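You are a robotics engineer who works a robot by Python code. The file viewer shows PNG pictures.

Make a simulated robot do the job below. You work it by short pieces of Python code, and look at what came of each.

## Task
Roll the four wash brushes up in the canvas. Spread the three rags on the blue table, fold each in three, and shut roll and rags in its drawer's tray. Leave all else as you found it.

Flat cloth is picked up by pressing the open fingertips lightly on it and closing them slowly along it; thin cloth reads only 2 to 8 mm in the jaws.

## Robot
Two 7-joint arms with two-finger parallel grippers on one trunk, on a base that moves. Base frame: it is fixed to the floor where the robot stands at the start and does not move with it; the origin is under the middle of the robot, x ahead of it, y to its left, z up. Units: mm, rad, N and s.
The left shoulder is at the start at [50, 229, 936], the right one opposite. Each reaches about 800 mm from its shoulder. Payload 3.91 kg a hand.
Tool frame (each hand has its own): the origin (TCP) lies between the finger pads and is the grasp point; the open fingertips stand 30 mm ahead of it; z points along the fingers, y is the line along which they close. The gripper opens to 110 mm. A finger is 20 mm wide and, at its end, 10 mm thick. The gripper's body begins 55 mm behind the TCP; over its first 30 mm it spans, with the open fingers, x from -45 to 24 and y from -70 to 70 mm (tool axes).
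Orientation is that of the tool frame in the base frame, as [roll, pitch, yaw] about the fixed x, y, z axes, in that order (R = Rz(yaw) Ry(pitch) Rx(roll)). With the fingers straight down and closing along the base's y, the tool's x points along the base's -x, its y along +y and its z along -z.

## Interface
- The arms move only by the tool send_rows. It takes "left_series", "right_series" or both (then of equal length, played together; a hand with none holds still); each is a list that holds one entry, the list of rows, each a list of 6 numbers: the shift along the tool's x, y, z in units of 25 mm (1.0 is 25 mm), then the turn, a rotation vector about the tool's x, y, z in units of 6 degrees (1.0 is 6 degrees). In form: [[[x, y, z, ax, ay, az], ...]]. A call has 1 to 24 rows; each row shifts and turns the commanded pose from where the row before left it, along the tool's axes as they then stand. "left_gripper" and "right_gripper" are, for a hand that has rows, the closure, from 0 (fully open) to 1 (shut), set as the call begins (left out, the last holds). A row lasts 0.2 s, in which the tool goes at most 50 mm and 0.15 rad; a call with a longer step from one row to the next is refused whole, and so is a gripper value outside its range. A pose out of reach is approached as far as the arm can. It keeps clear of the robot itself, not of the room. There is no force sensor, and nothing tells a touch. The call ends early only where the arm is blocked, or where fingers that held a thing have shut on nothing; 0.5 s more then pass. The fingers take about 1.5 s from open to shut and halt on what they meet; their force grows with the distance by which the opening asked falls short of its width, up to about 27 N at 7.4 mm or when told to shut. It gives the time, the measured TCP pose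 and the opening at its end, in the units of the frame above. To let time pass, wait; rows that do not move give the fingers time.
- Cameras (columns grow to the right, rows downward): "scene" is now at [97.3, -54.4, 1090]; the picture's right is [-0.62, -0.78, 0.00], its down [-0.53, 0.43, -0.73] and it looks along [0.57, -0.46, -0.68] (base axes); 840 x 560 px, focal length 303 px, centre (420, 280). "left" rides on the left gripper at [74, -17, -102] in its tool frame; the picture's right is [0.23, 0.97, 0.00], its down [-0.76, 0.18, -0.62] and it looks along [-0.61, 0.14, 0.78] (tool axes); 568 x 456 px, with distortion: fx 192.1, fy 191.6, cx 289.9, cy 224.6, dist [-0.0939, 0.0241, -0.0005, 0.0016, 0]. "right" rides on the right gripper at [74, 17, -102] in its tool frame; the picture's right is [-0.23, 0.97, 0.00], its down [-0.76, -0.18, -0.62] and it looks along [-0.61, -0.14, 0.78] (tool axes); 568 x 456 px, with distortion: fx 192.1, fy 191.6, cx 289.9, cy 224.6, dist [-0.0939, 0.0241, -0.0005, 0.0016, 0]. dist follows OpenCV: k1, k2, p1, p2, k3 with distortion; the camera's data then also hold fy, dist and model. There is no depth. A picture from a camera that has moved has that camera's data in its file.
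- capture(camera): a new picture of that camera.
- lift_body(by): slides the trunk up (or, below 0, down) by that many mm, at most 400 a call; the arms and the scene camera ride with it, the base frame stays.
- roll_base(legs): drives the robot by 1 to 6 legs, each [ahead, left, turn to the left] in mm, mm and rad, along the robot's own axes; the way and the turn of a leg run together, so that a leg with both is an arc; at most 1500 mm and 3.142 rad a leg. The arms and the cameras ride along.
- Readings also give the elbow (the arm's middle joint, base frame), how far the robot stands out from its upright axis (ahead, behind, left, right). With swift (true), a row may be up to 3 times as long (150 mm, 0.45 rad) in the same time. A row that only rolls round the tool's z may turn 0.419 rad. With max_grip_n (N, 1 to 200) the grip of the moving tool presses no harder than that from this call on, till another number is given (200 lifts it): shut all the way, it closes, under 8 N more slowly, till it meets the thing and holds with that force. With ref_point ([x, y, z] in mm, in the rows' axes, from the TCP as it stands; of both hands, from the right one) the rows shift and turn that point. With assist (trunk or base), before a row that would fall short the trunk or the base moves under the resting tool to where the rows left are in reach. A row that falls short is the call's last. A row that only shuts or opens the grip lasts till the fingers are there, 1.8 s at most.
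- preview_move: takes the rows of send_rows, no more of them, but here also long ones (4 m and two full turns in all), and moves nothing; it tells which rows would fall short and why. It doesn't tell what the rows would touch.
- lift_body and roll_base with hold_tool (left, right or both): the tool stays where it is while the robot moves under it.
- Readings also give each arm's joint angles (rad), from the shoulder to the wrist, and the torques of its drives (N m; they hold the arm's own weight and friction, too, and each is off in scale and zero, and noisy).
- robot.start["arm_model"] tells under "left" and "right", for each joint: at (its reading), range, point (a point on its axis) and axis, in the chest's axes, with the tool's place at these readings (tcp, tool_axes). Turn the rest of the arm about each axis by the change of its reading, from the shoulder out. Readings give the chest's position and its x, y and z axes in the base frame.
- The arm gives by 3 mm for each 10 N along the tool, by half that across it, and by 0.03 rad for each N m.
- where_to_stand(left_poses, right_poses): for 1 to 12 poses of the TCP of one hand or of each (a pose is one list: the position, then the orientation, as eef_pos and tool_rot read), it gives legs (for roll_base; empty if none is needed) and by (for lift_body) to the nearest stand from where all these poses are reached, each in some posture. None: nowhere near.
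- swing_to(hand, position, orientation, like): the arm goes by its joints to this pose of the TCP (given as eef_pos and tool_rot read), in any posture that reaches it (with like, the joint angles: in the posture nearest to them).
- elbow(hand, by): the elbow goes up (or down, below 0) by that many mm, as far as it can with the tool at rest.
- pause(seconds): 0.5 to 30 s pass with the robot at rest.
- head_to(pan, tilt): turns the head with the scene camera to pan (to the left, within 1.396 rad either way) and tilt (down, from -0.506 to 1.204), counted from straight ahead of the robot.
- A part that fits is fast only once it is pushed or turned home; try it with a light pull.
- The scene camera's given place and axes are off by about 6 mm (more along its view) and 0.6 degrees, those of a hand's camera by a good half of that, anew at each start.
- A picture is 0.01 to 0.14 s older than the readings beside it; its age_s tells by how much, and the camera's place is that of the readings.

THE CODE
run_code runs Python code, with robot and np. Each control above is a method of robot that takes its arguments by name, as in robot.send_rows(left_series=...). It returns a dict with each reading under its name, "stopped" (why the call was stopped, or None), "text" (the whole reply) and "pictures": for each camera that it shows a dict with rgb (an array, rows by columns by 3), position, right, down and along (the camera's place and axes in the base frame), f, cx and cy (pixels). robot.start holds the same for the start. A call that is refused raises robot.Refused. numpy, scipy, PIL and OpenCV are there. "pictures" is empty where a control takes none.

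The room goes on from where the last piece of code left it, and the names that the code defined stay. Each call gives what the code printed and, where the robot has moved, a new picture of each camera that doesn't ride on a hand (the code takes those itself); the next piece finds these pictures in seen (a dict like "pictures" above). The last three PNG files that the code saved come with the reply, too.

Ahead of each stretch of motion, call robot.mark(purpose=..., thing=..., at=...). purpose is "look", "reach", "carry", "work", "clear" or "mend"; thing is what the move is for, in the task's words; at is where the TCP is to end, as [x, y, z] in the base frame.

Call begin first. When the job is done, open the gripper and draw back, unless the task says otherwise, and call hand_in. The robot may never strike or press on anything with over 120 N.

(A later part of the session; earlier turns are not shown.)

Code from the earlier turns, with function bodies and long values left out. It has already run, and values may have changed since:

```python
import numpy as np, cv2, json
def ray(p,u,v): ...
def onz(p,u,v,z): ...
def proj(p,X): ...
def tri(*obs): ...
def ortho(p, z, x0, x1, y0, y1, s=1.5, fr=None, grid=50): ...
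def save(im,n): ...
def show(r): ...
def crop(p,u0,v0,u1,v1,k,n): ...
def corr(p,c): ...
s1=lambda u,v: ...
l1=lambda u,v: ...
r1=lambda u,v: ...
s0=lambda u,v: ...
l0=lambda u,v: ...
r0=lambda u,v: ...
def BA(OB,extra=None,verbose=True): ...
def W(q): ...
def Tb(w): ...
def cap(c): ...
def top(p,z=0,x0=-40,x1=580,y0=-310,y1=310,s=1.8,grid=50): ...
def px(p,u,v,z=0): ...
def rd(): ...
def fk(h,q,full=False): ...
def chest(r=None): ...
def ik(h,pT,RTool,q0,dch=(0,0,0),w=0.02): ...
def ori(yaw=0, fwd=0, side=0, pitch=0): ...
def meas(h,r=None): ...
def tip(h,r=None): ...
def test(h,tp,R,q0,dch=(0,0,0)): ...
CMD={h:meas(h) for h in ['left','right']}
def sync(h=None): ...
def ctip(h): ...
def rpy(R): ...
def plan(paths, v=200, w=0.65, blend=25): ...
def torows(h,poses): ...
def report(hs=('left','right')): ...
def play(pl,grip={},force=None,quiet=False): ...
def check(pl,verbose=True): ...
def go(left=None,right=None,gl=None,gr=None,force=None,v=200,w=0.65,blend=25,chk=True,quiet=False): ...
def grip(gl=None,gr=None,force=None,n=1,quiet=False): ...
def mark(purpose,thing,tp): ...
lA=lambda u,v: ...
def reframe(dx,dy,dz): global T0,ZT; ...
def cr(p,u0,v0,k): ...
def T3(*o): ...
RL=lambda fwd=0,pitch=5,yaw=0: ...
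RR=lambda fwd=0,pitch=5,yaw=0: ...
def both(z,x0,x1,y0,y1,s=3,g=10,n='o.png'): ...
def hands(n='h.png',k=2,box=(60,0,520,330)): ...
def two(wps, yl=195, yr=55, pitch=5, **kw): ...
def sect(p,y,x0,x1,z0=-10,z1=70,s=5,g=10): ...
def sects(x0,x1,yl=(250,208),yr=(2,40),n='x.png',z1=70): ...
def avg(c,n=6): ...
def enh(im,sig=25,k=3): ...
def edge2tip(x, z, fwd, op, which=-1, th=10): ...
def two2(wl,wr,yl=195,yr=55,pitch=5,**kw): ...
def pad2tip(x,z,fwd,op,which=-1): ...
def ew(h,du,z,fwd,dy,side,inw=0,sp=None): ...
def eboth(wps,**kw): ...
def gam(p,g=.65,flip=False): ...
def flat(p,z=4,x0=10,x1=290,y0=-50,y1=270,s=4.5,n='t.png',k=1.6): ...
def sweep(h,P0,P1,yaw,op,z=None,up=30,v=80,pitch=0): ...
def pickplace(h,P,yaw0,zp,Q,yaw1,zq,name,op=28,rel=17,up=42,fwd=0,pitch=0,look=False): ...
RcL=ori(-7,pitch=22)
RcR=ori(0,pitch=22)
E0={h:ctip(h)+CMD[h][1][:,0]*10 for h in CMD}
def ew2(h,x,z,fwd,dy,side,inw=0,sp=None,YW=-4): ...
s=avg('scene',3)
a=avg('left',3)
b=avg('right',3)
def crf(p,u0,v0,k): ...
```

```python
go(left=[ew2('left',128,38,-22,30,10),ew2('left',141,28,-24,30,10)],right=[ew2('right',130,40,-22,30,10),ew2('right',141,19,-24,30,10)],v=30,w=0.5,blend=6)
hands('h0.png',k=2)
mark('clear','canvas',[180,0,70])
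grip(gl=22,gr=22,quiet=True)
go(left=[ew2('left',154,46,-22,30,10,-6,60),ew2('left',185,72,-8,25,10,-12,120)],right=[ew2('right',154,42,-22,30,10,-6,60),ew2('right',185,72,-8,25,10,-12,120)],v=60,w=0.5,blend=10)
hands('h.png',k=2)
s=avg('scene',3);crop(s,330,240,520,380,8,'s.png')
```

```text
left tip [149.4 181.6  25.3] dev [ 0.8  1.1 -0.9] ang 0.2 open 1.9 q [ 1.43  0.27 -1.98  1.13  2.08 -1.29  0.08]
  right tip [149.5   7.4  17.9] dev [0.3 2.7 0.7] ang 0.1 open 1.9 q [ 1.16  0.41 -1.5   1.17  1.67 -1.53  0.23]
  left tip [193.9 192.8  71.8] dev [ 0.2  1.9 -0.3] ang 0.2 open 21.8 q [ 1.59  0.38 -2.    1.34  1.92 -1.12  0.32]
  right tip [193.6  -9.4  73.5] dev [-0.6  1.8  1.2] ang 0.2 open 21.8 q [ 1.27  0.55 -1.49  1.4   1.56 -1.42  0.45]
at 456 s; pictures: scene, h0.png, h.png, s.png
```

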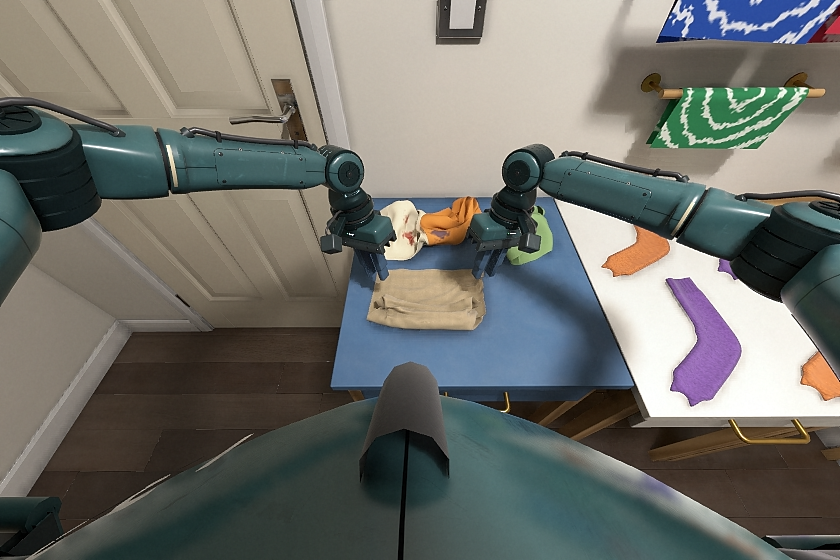

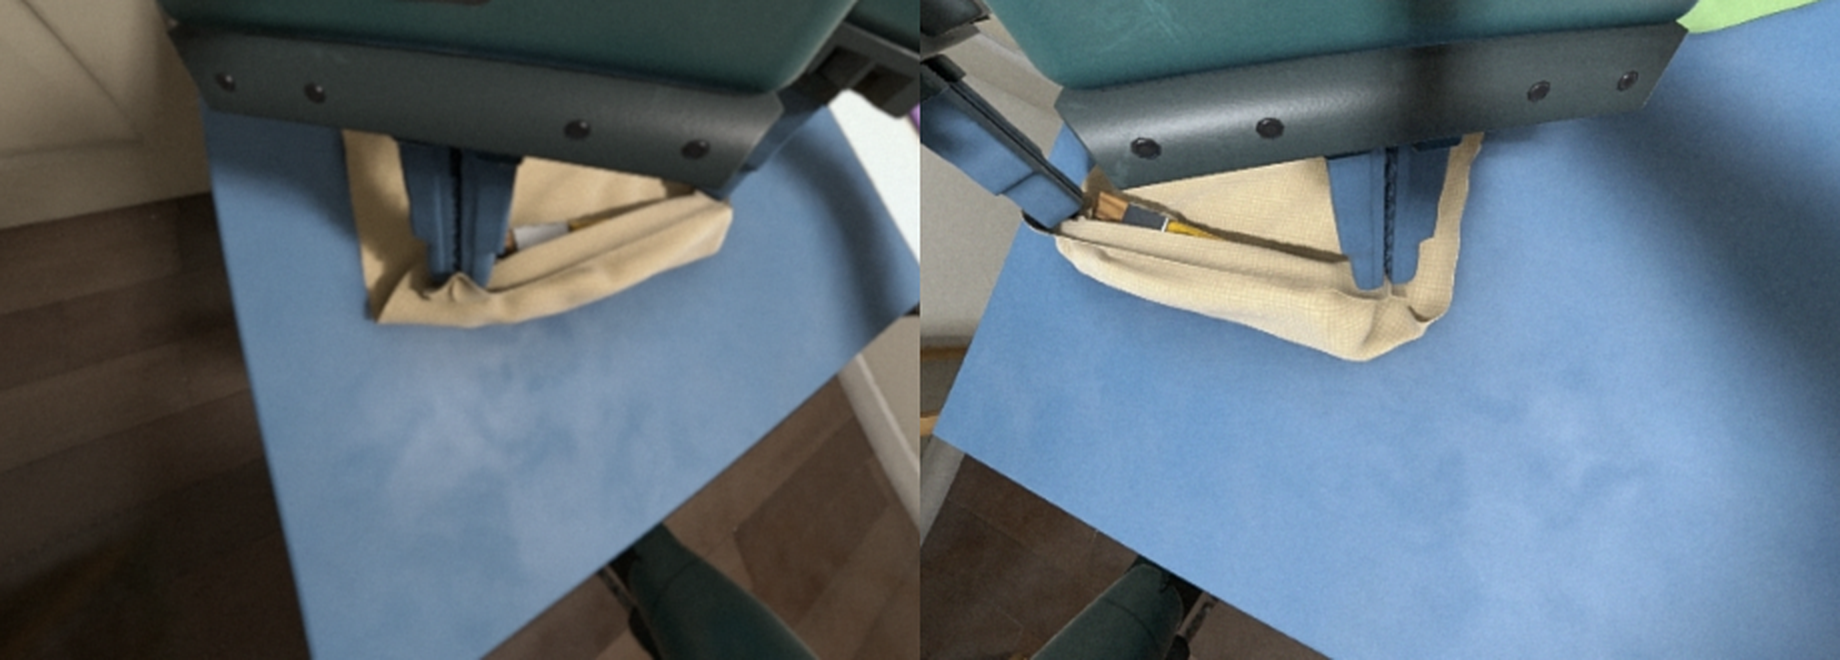

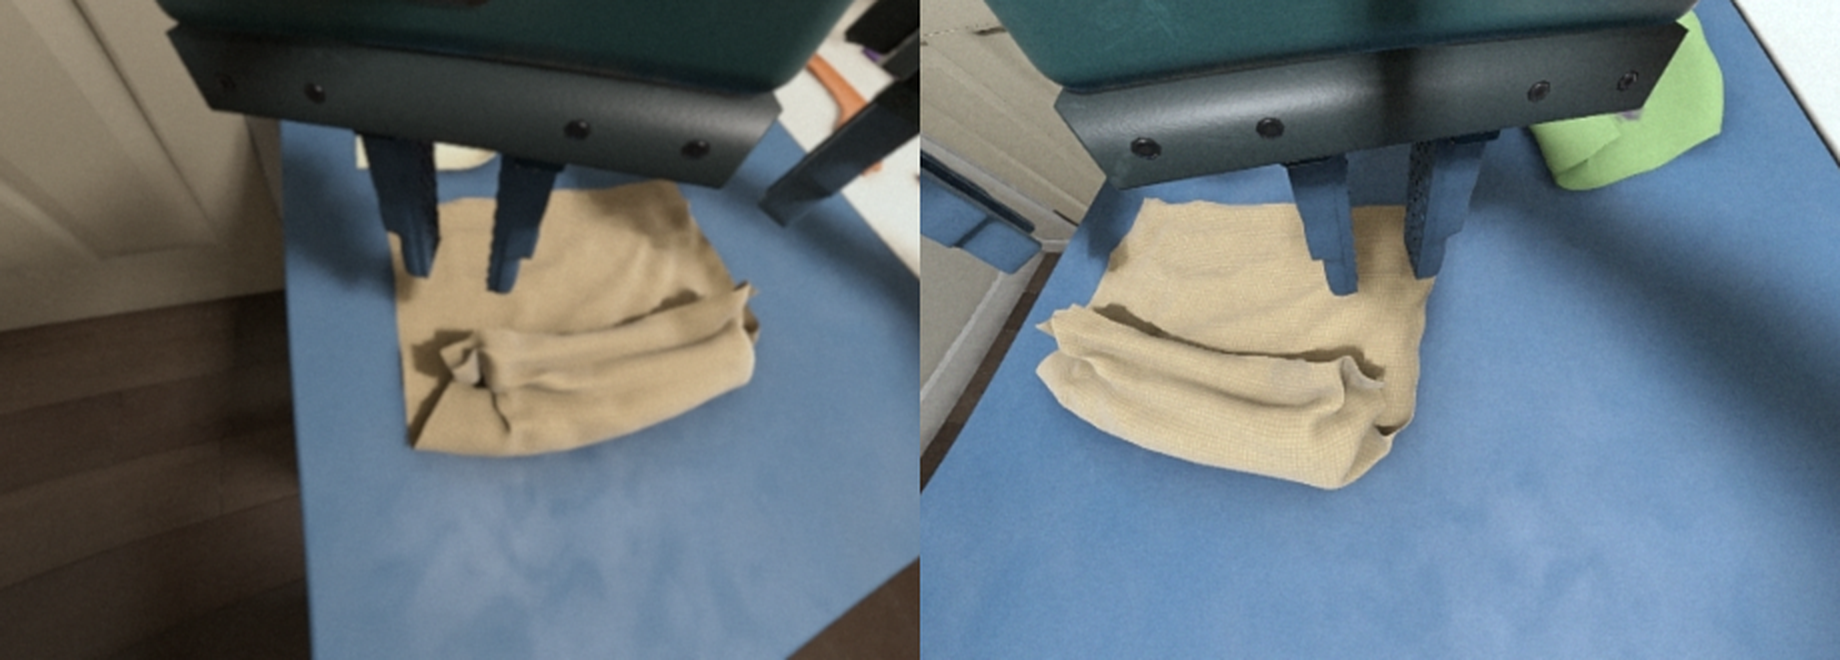

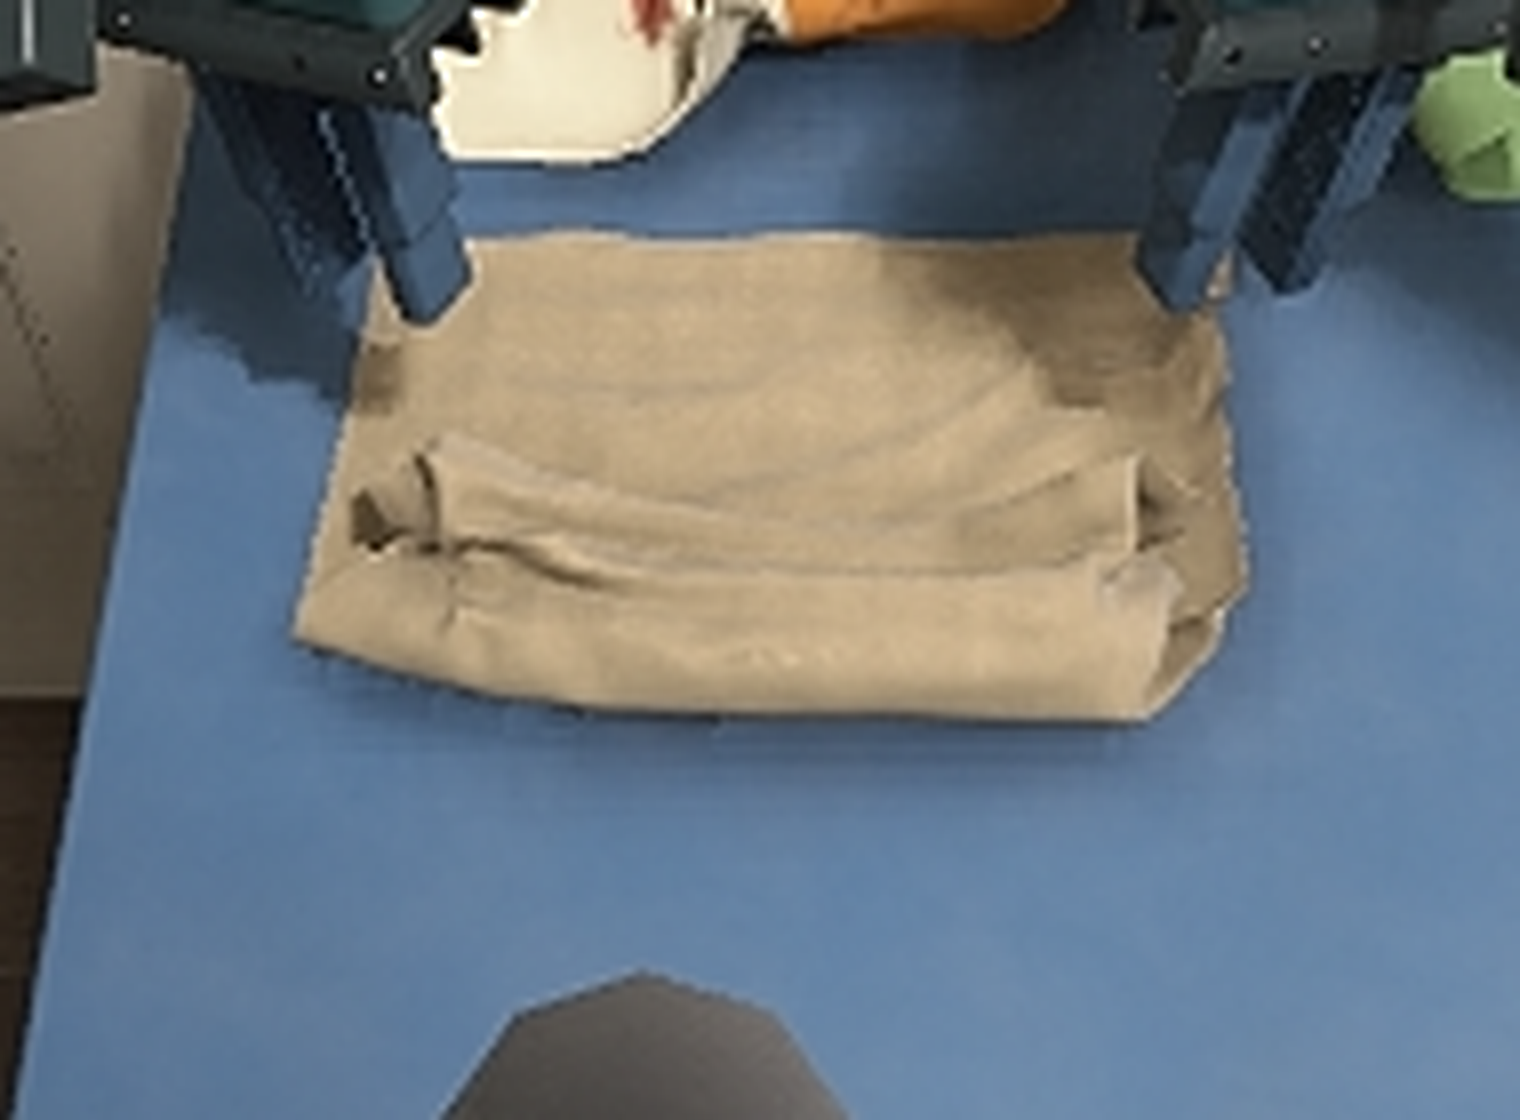

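```python
a=avg('left',4);b=avg('right',4)
crop(gam(a,.9,True),240,240,450,360,8,'a.png');crop(gam(b,.9,True),110,250,320,380,8,'b.png')
save(np.vstack([enh(top(q,20,90,190,-30,230,5.5,10),k=1.6) for q in (a,b)]),'o.png')
```

```text
at 456 s; pictures: a.png, b.png, o.png
```

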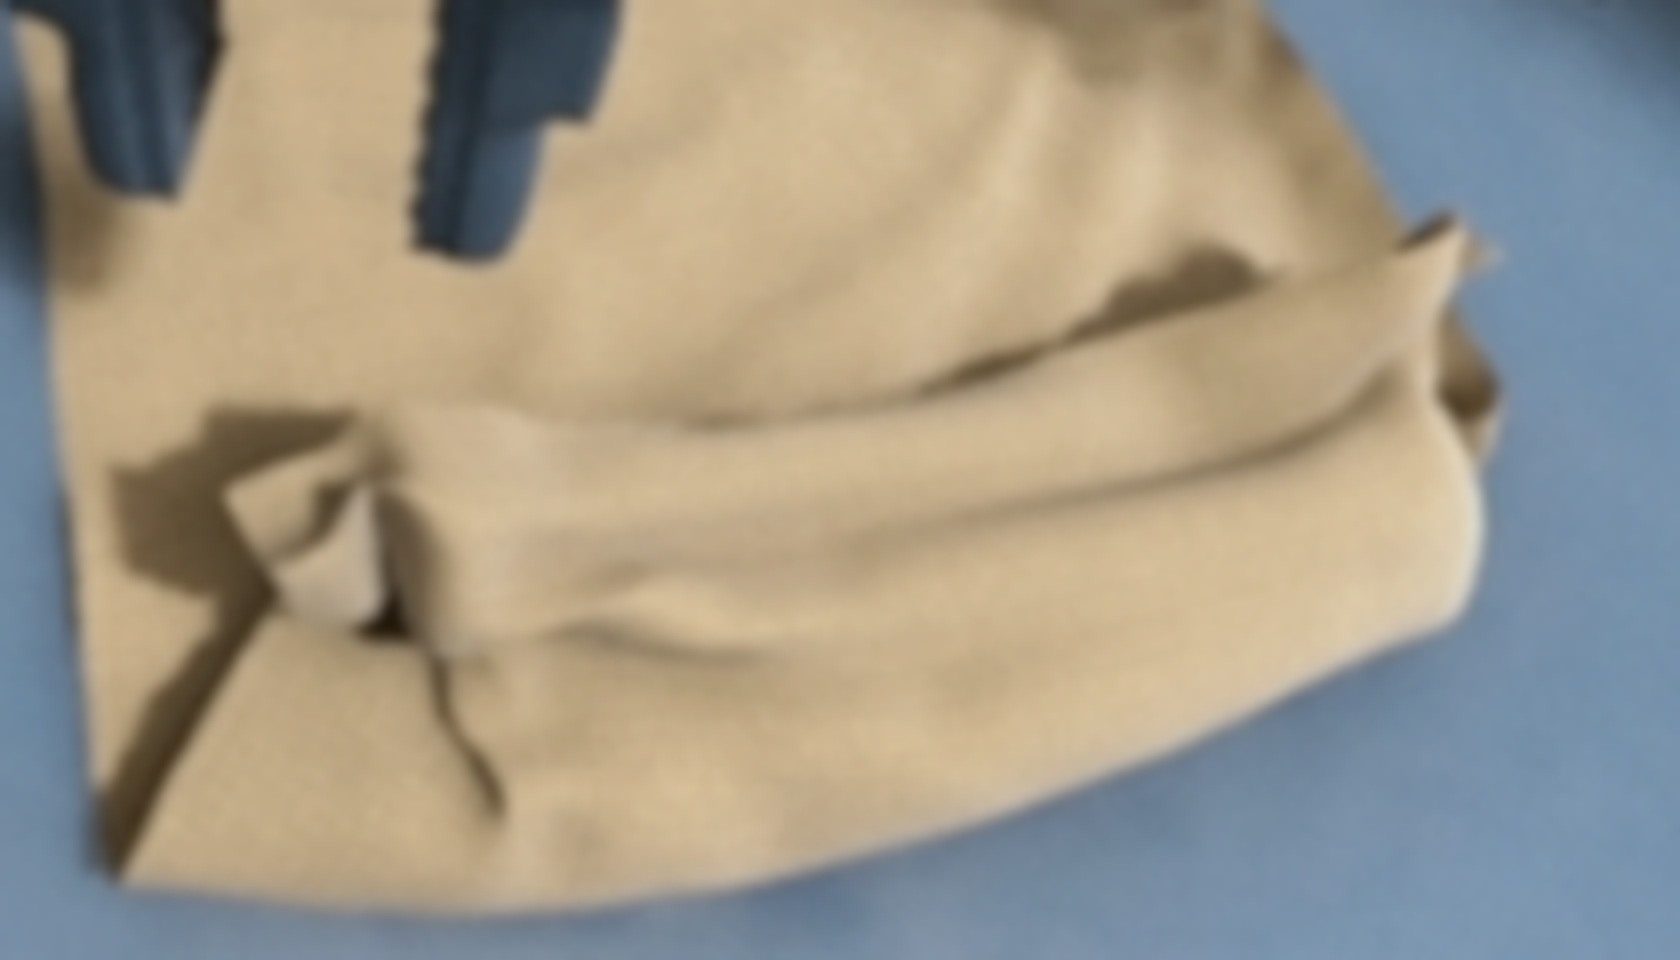

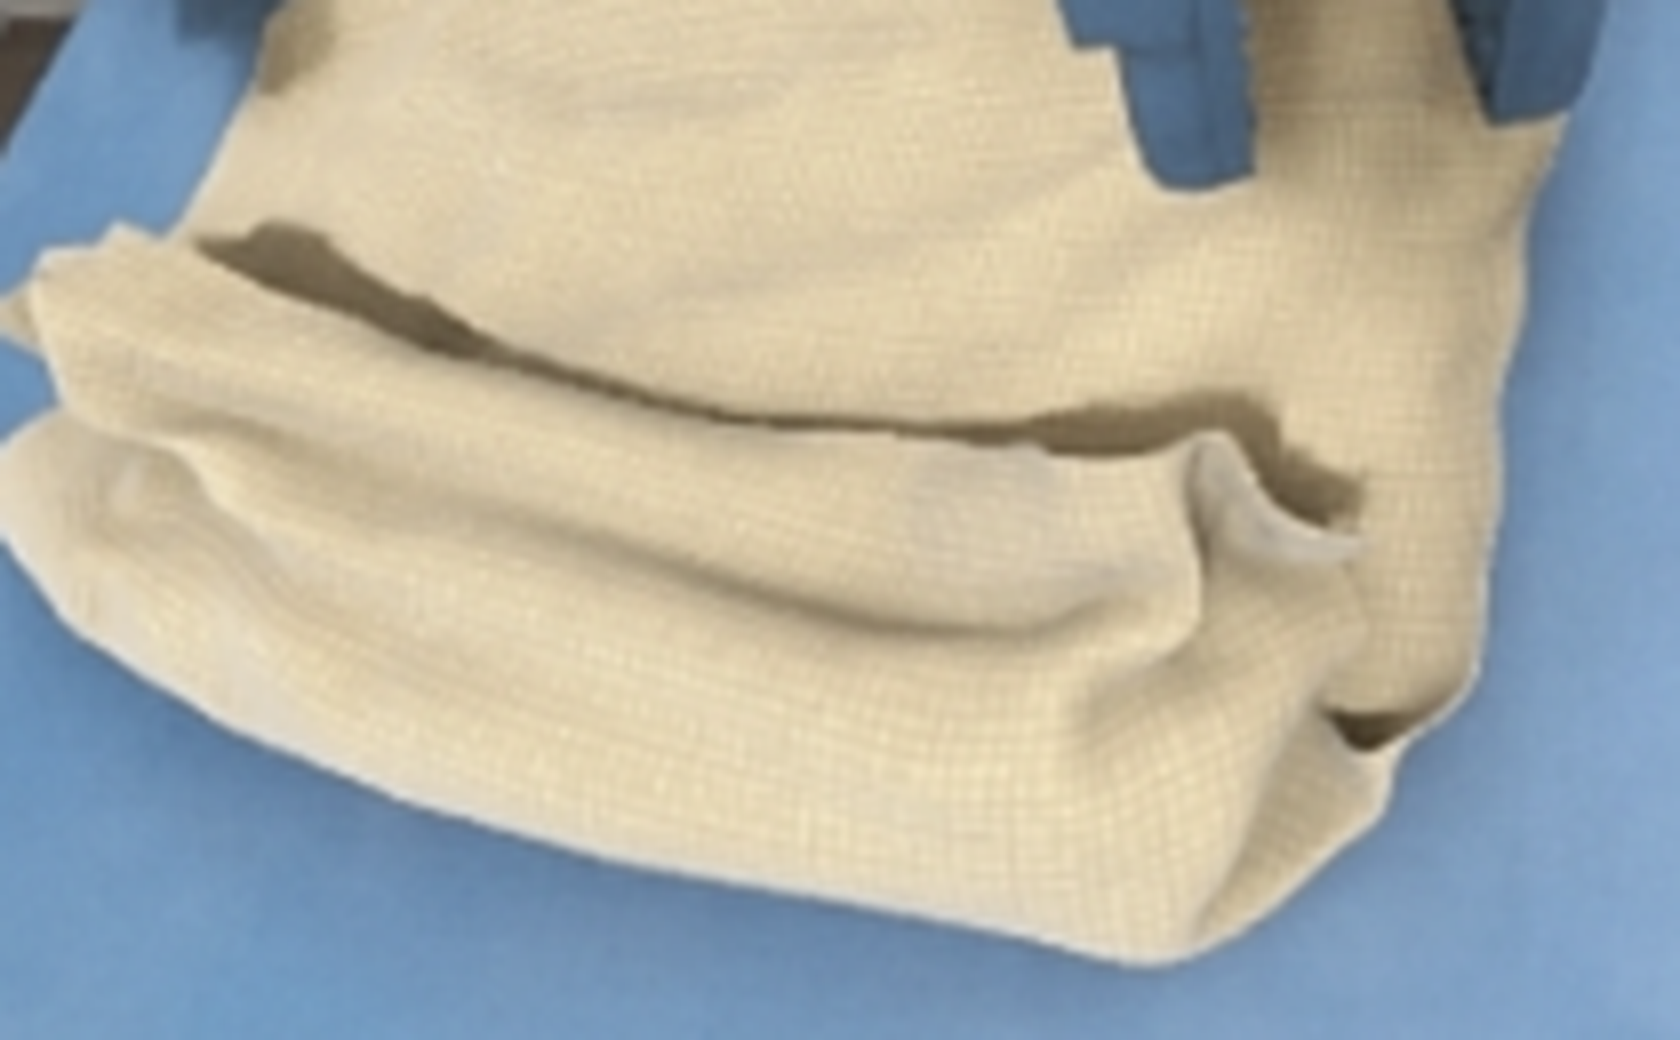

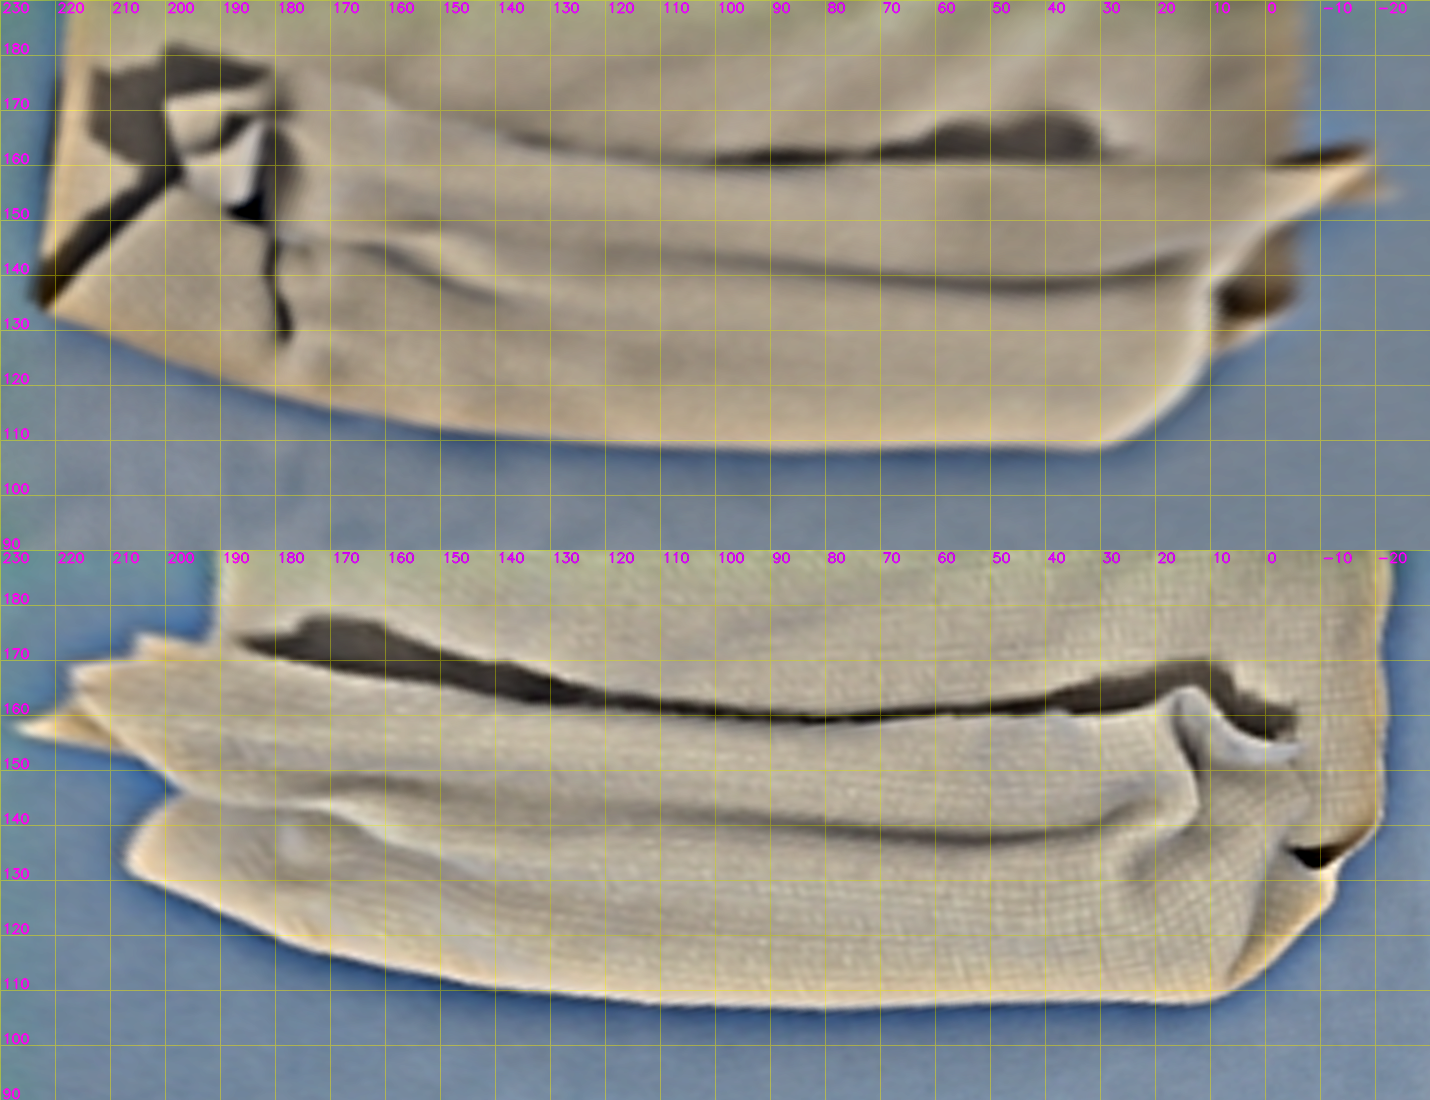

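```python
mark('reach','canvas',[253,-17,3])
go(left=[([258,187,36],ori(-3))],right=[([250,-17,36],ori(-3))],gl=27,gr=27,v=120)
a,b=avg('left',3),avg('right',3)
save(np.hstack([enh(top(a,2,200,300,130,240,8,10),k=1.4),enh(top(b,2,200,300,-70,40,8,10),k=1.4)]),'o.png');hands('h.png')
```

```text
left tip [258.4 188.6  35.6] dev [ 0.4  1.6 -0.4] ang 0.1 open 26.6 q [ 1.54  0.14 -2.11  1.01  1.86 -1.1   0.76]
  right tip [249.9 -15.8  36.5] dev [-0.1  1.2  0.5] ang 0.3 open 26.6 q [ 1.27  0.39 -1.56  1.17  1.35 -1.38  0.86]
at 457 s; pictures: scene, o.png, h.png
```

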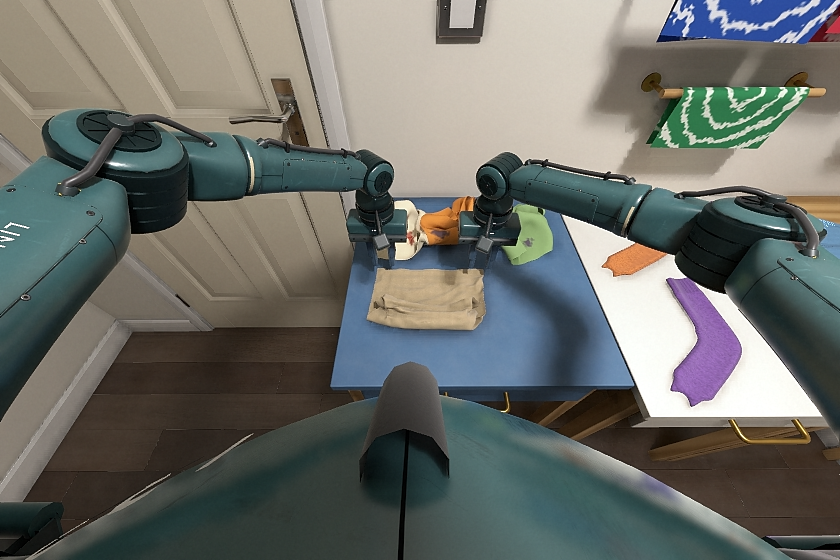

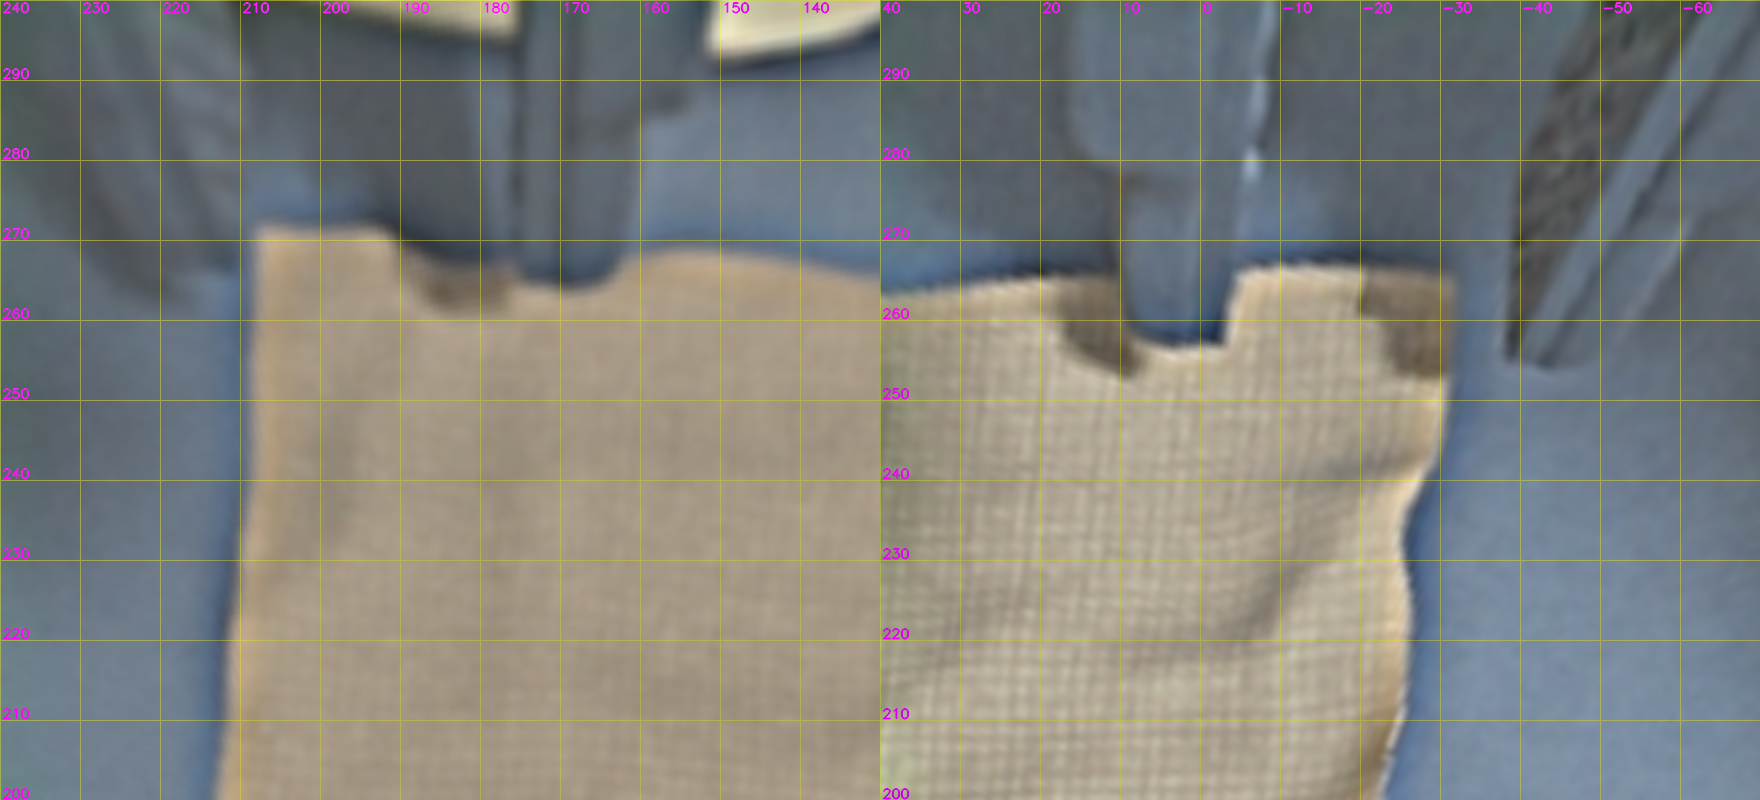

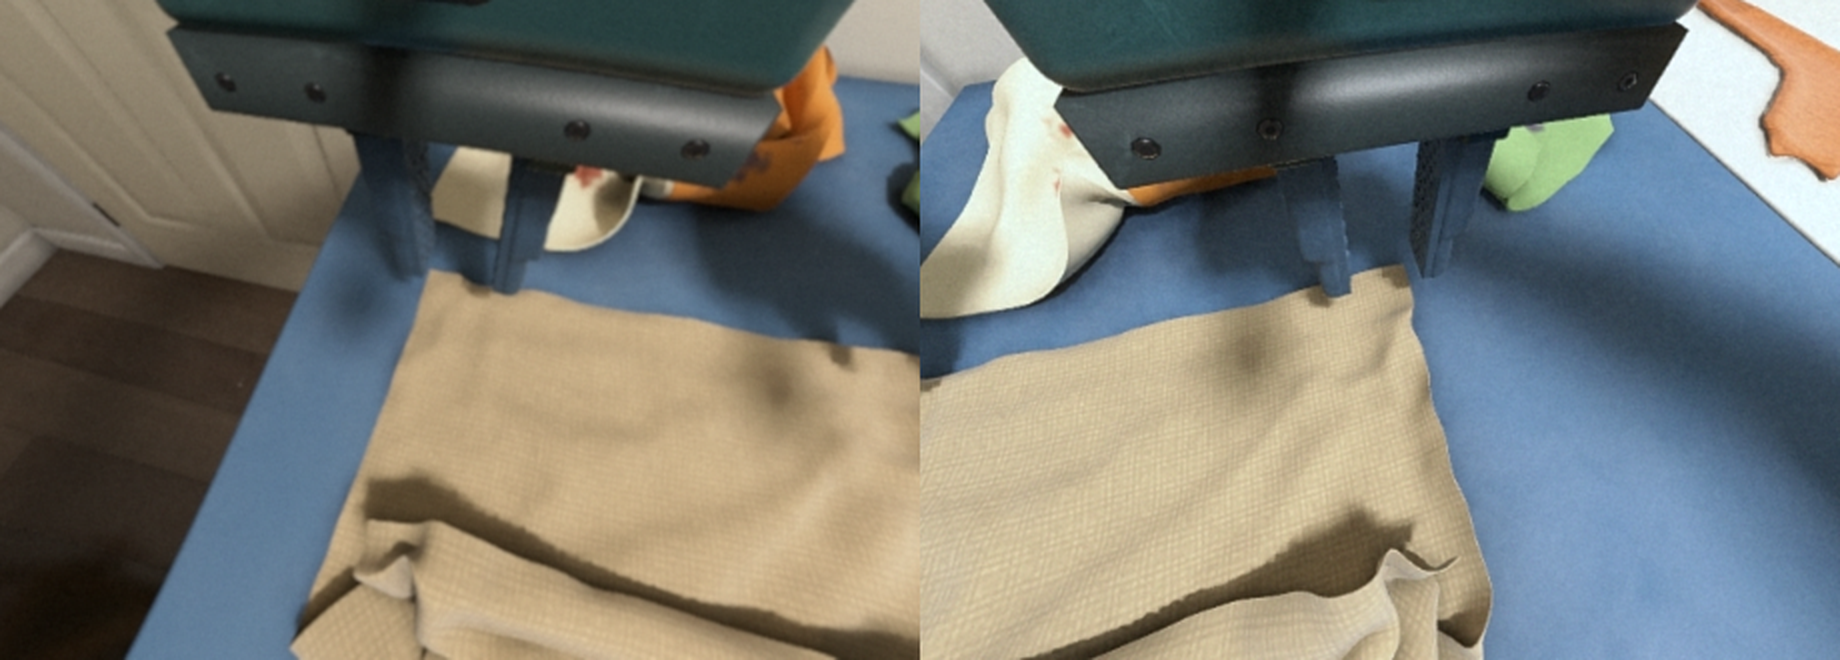

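```python
Rl=ori(-2);Rr_=ori(0)
mark('work','canvas',[257,-6,3])
go(left=[([261.5,187.6,10],Rl,80),([261.5,187.6,-2.8],Rl,25)],right=[([257,-14.5,12],Rr_,80),([257,-14.5,-1],Rr_,25)])
go(left=[([261.3,179,-1.8],Rl,25)],right=[([257,-6,-0.2],Rr_,25)],quiet=True)
grip(gl=0,gr=0,force=20)
go(left=[([259,179,16],ori(4),40)],right=[([255,-6,18],ori(-6),40)])
hands('h.png',k=2)
```

```text
left tip [262.2 189.5   0.2] dev [0.7 1.9 3. ] ang 0.2 open 26.6 q [ 1.45  0.1  -2.1   0.89  1.83 -1.08  0.72]
  right tip [257.1 -12.4   2. ] dev [0.1 2.1 3. ] ang 0.3 open 26.6 q [ 1.22  0.33 -1.56  1.04  1.33 -1.32  0.75]
  left tip [262.3 180.1   0.2] dev [1.  1.1 2. ] ang 0.2 open 6.3 q [ 1.45  0.07 -2.13  0.87  1.87 -1.07  0.72]
  right tip [257.2  -2.7   4.9] dev [0.2 3.3 5.1] ang 0.3 open 1.9 q [ 1.22  0.31 -1.56  1.04  1.33 -1.32  0.76]
  left tip [259.8 180.3  16. ] dev [0.8 1.3 0. ] ang 0.1 open 6.3 q [ 1.5   0.09 -2.13  0.94  1.86 -1.08  0.86]
  right tip [255.5  -3.6  19.2] dev [0.5 2.4 1.2] ang 0.2 open 1.9 q [ 1.25  0.33 -1.58  1.08  1.36 -1.34  0.88]
at 462 s; pictures: scene, h.png
```

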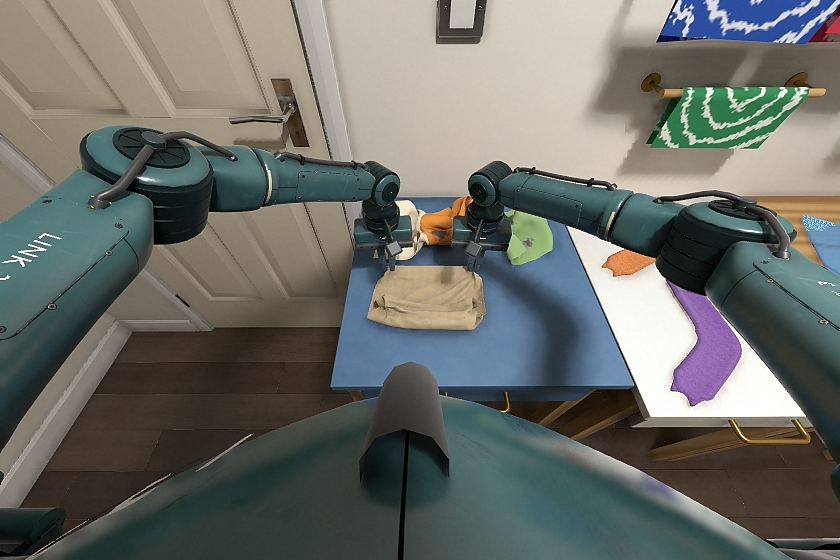

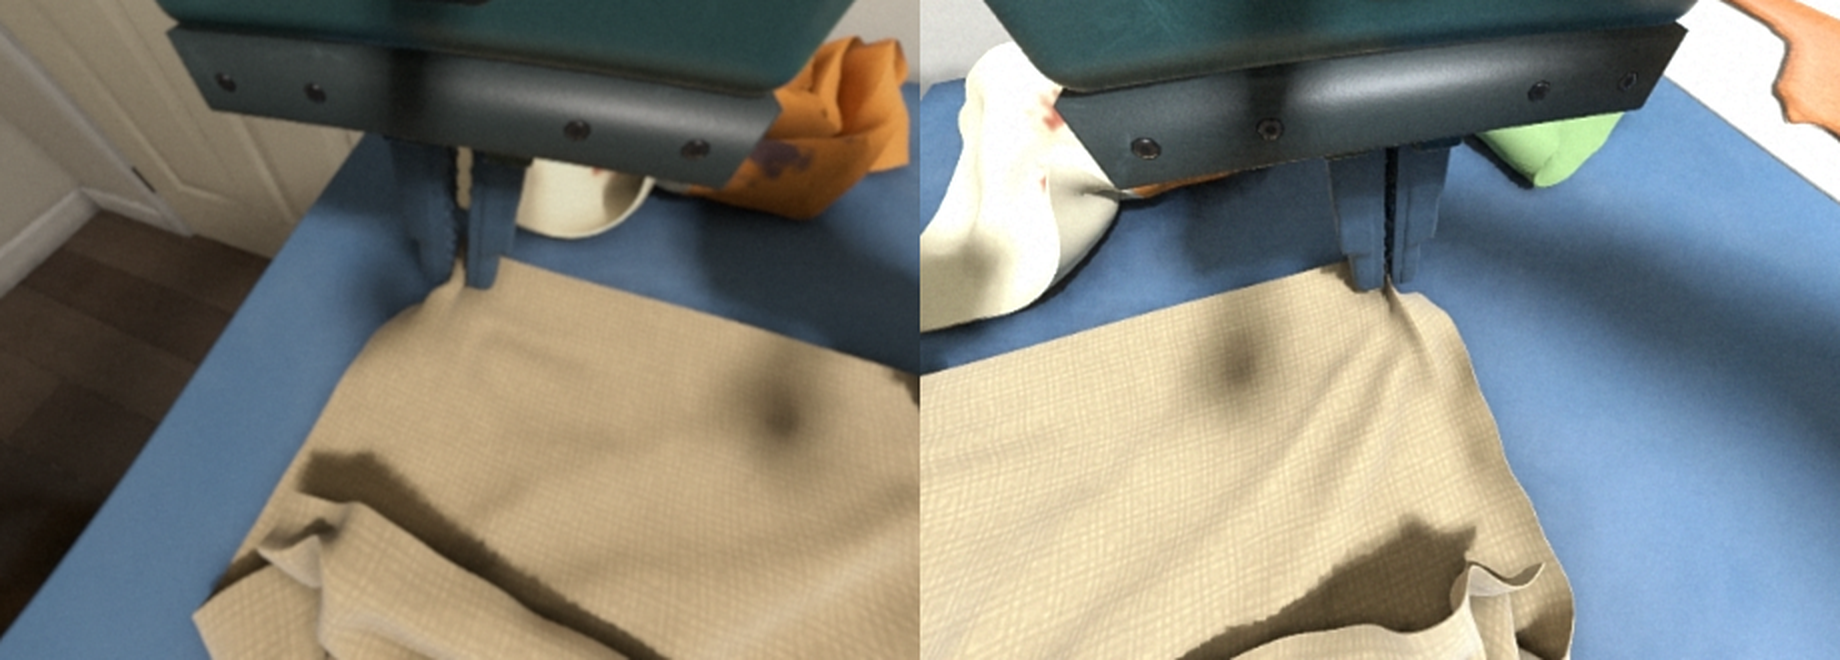

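```python
E1={h:ctip(h)-CMD[h][1][:,0]*10 for h in CMD};print(E1)
def ew3(h,x,z,fwd,dy,side,inw=0,sp=None,YW=-3):
    sg=1 if h=='left' else -1
    R=ori(YW+sg*dy,fwd=fwd,side=-sg*side)
    e=np.array([x,E1[h][1]-0.06*(x-E1[h][0])-sg*inw,z+(0.5 if h=='left' else 1)])
    return (e+R[:,0]*10,R)+((sp,) if sp else ())
wl=[(248,50,6,14,5),(214,82,16,24,8),(176,90,26,28,10),(140,74,34,28,10)]
wr=[(243,50,6,14,5),(207,82,16,24,8),(168,92,26,28,10),(131,76,34,28,10)]
go(left=[ew3('left',*w) for w in wl],right=[ew3('right',*w) for w in wr],v=65,w=0.5,blend=15)
hands('h.png',k=2)
s=avg('scene',3);crop(s,330,240,520,380,8,'s.png')
```

```text
{'left': array([268.98, 179.7 ,  16.  ]), 'right': array([264.95,  -7.05,  18.  ])}
  left tip [133.5 184.5  70. ] dev [ 1.   2.1 -0.2] ang 0.3 open 6.3 q [ 1.52  0.53 -2.09  2.13  0.54 -1.15  2.48]
  right tip [124.2   8.5  75.2] dev [0.3 1.6 2.1] ang 0.1 open 1.9 q [ 1.07  0.78 -1.61  2.22  0.44 -1.3   2.18]
at 465 s; pictures: scene, h.png, s.png
```

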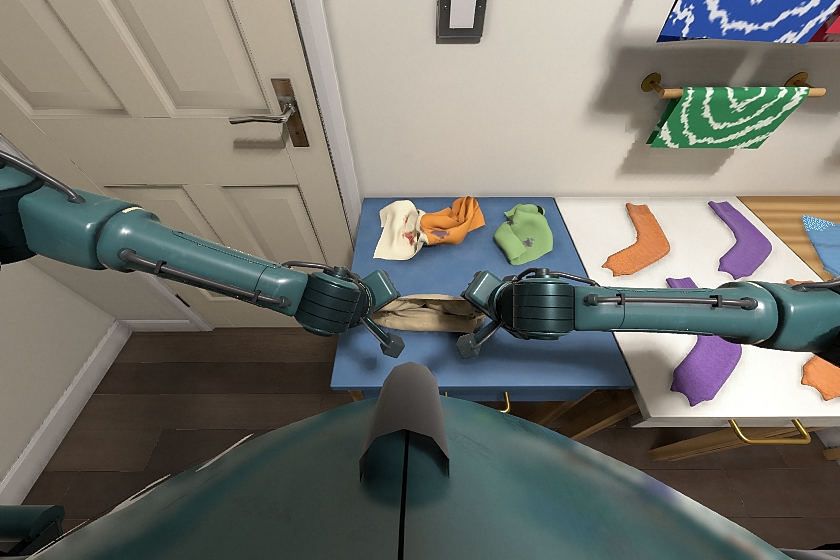

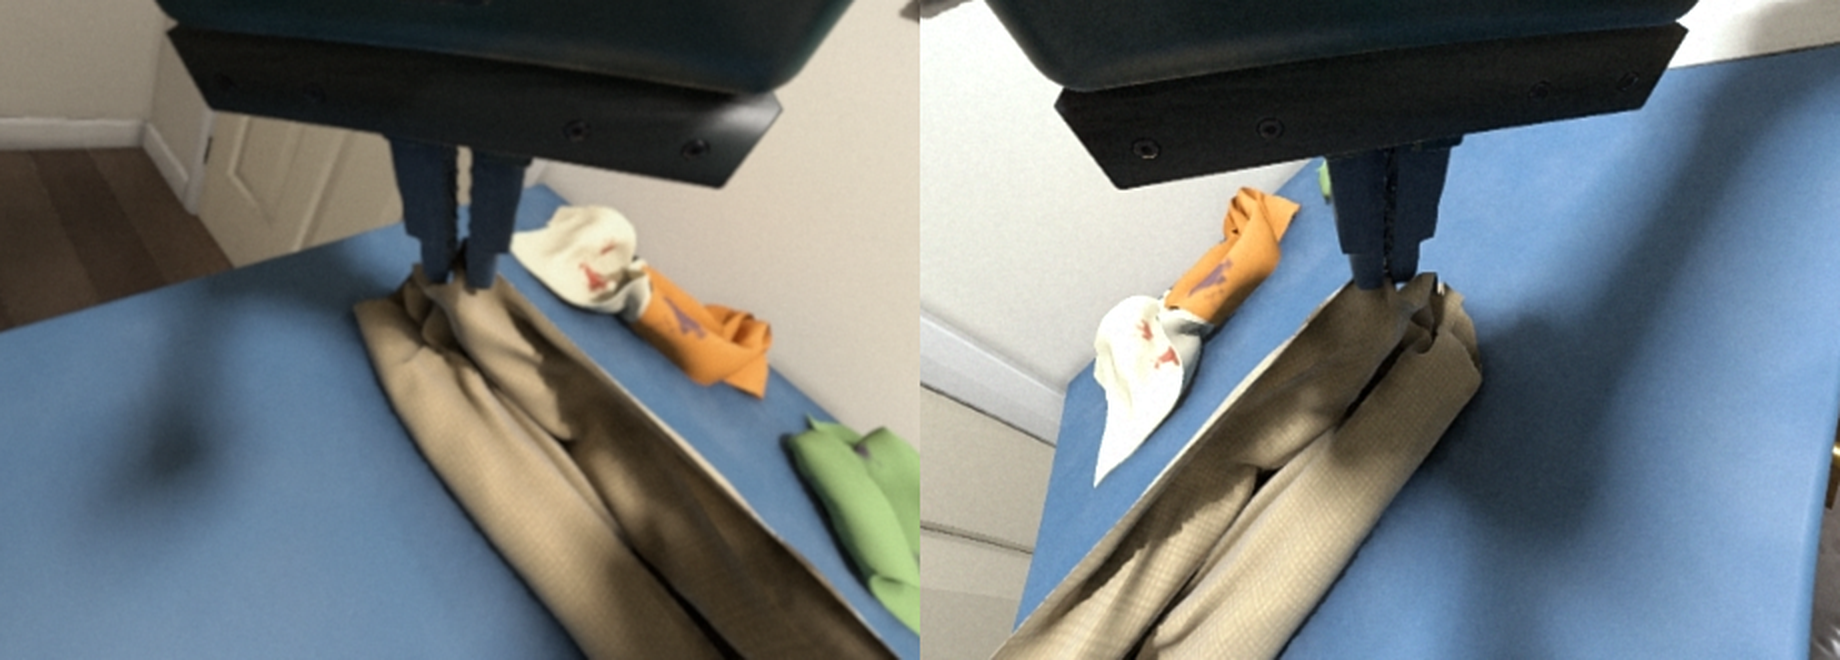

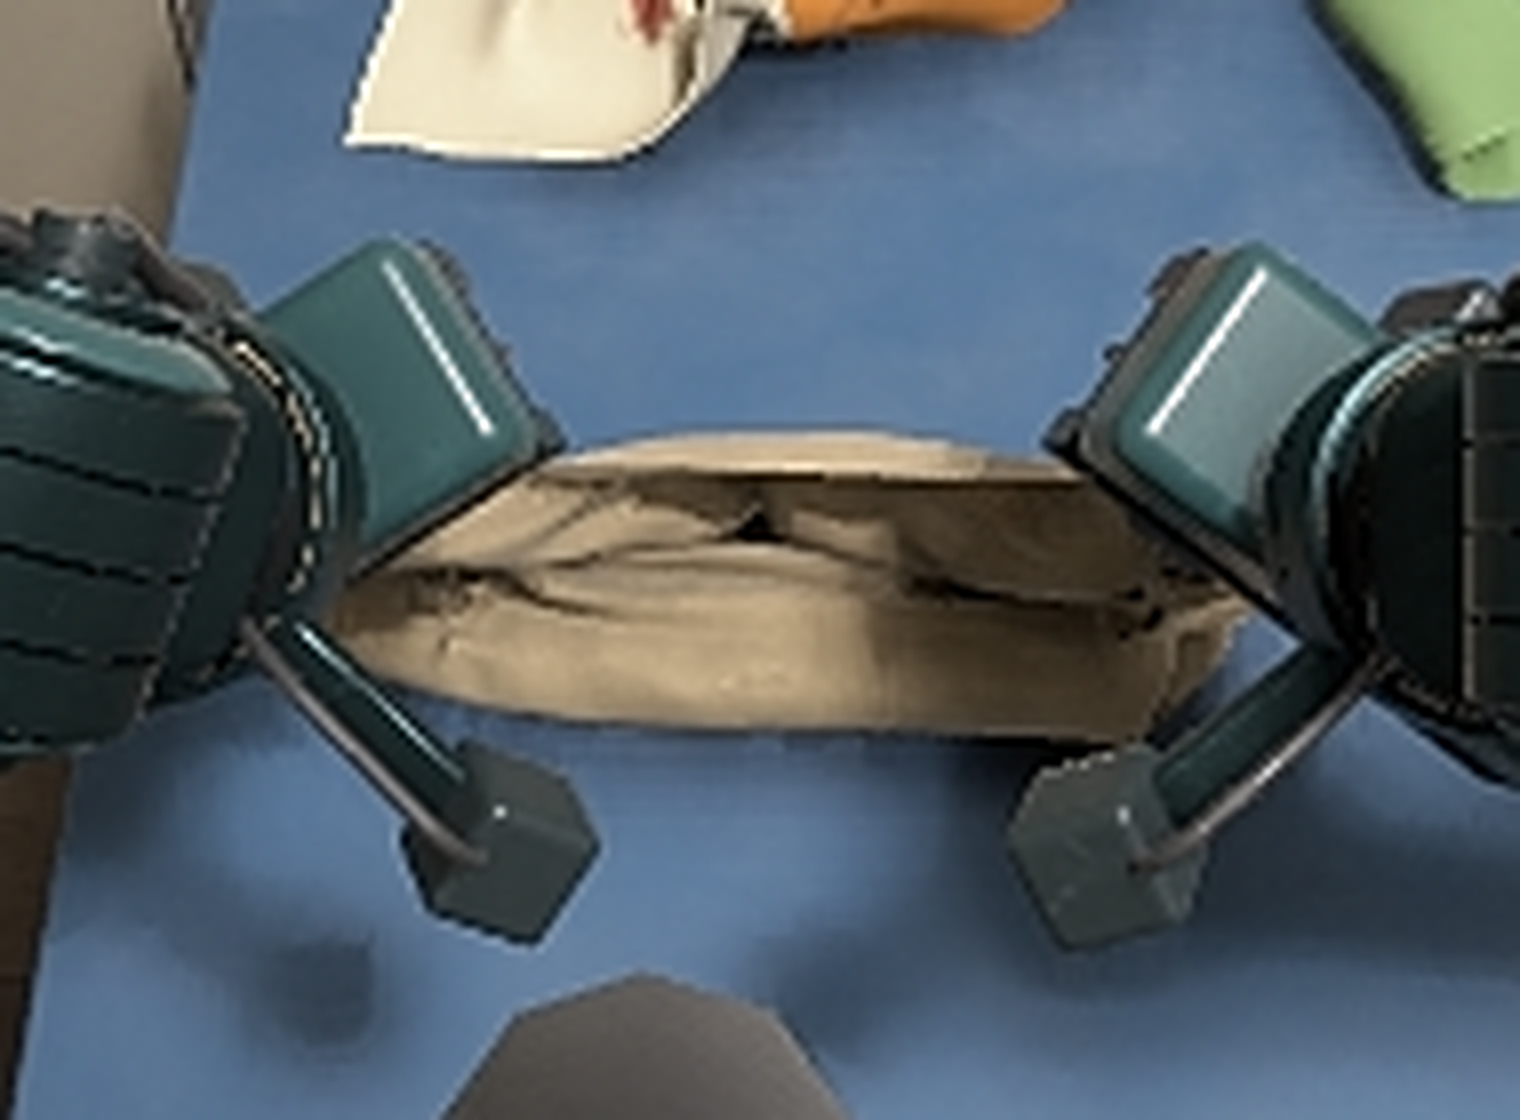

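```python
wl=[(112,52,32,26,10),(92,24,30,24,10)]
wr=[(102,53,32,26,10),(80,24,30,24,10)]
go(left=[ew3('left',*w) for w in wl],right=[ew3('right',*w) for w in wr],v=40,w=0.5,blend=10)
hands('h.png',k=2)
s=avg('scene',3);crop(s,330,240,520,380,8,'s.png')
```

```text
left tip [ 84.8 188.1  19.3] dev [ 0.9  2.1 -1.2] ang 0.3 open 6.3 q [ 1.35  0.54 -2.12  2.15  0.42 -1.19  2.44]
  right tip [72.3 11.  22.1] dev [0.  1.7 0.7] ang 0.1 open 1.9 q [ 0.94  0.78 -1.7   2.24  0.31 -1.28  2.18]
at 468 s; pictures: scene, h.png, s.png
```

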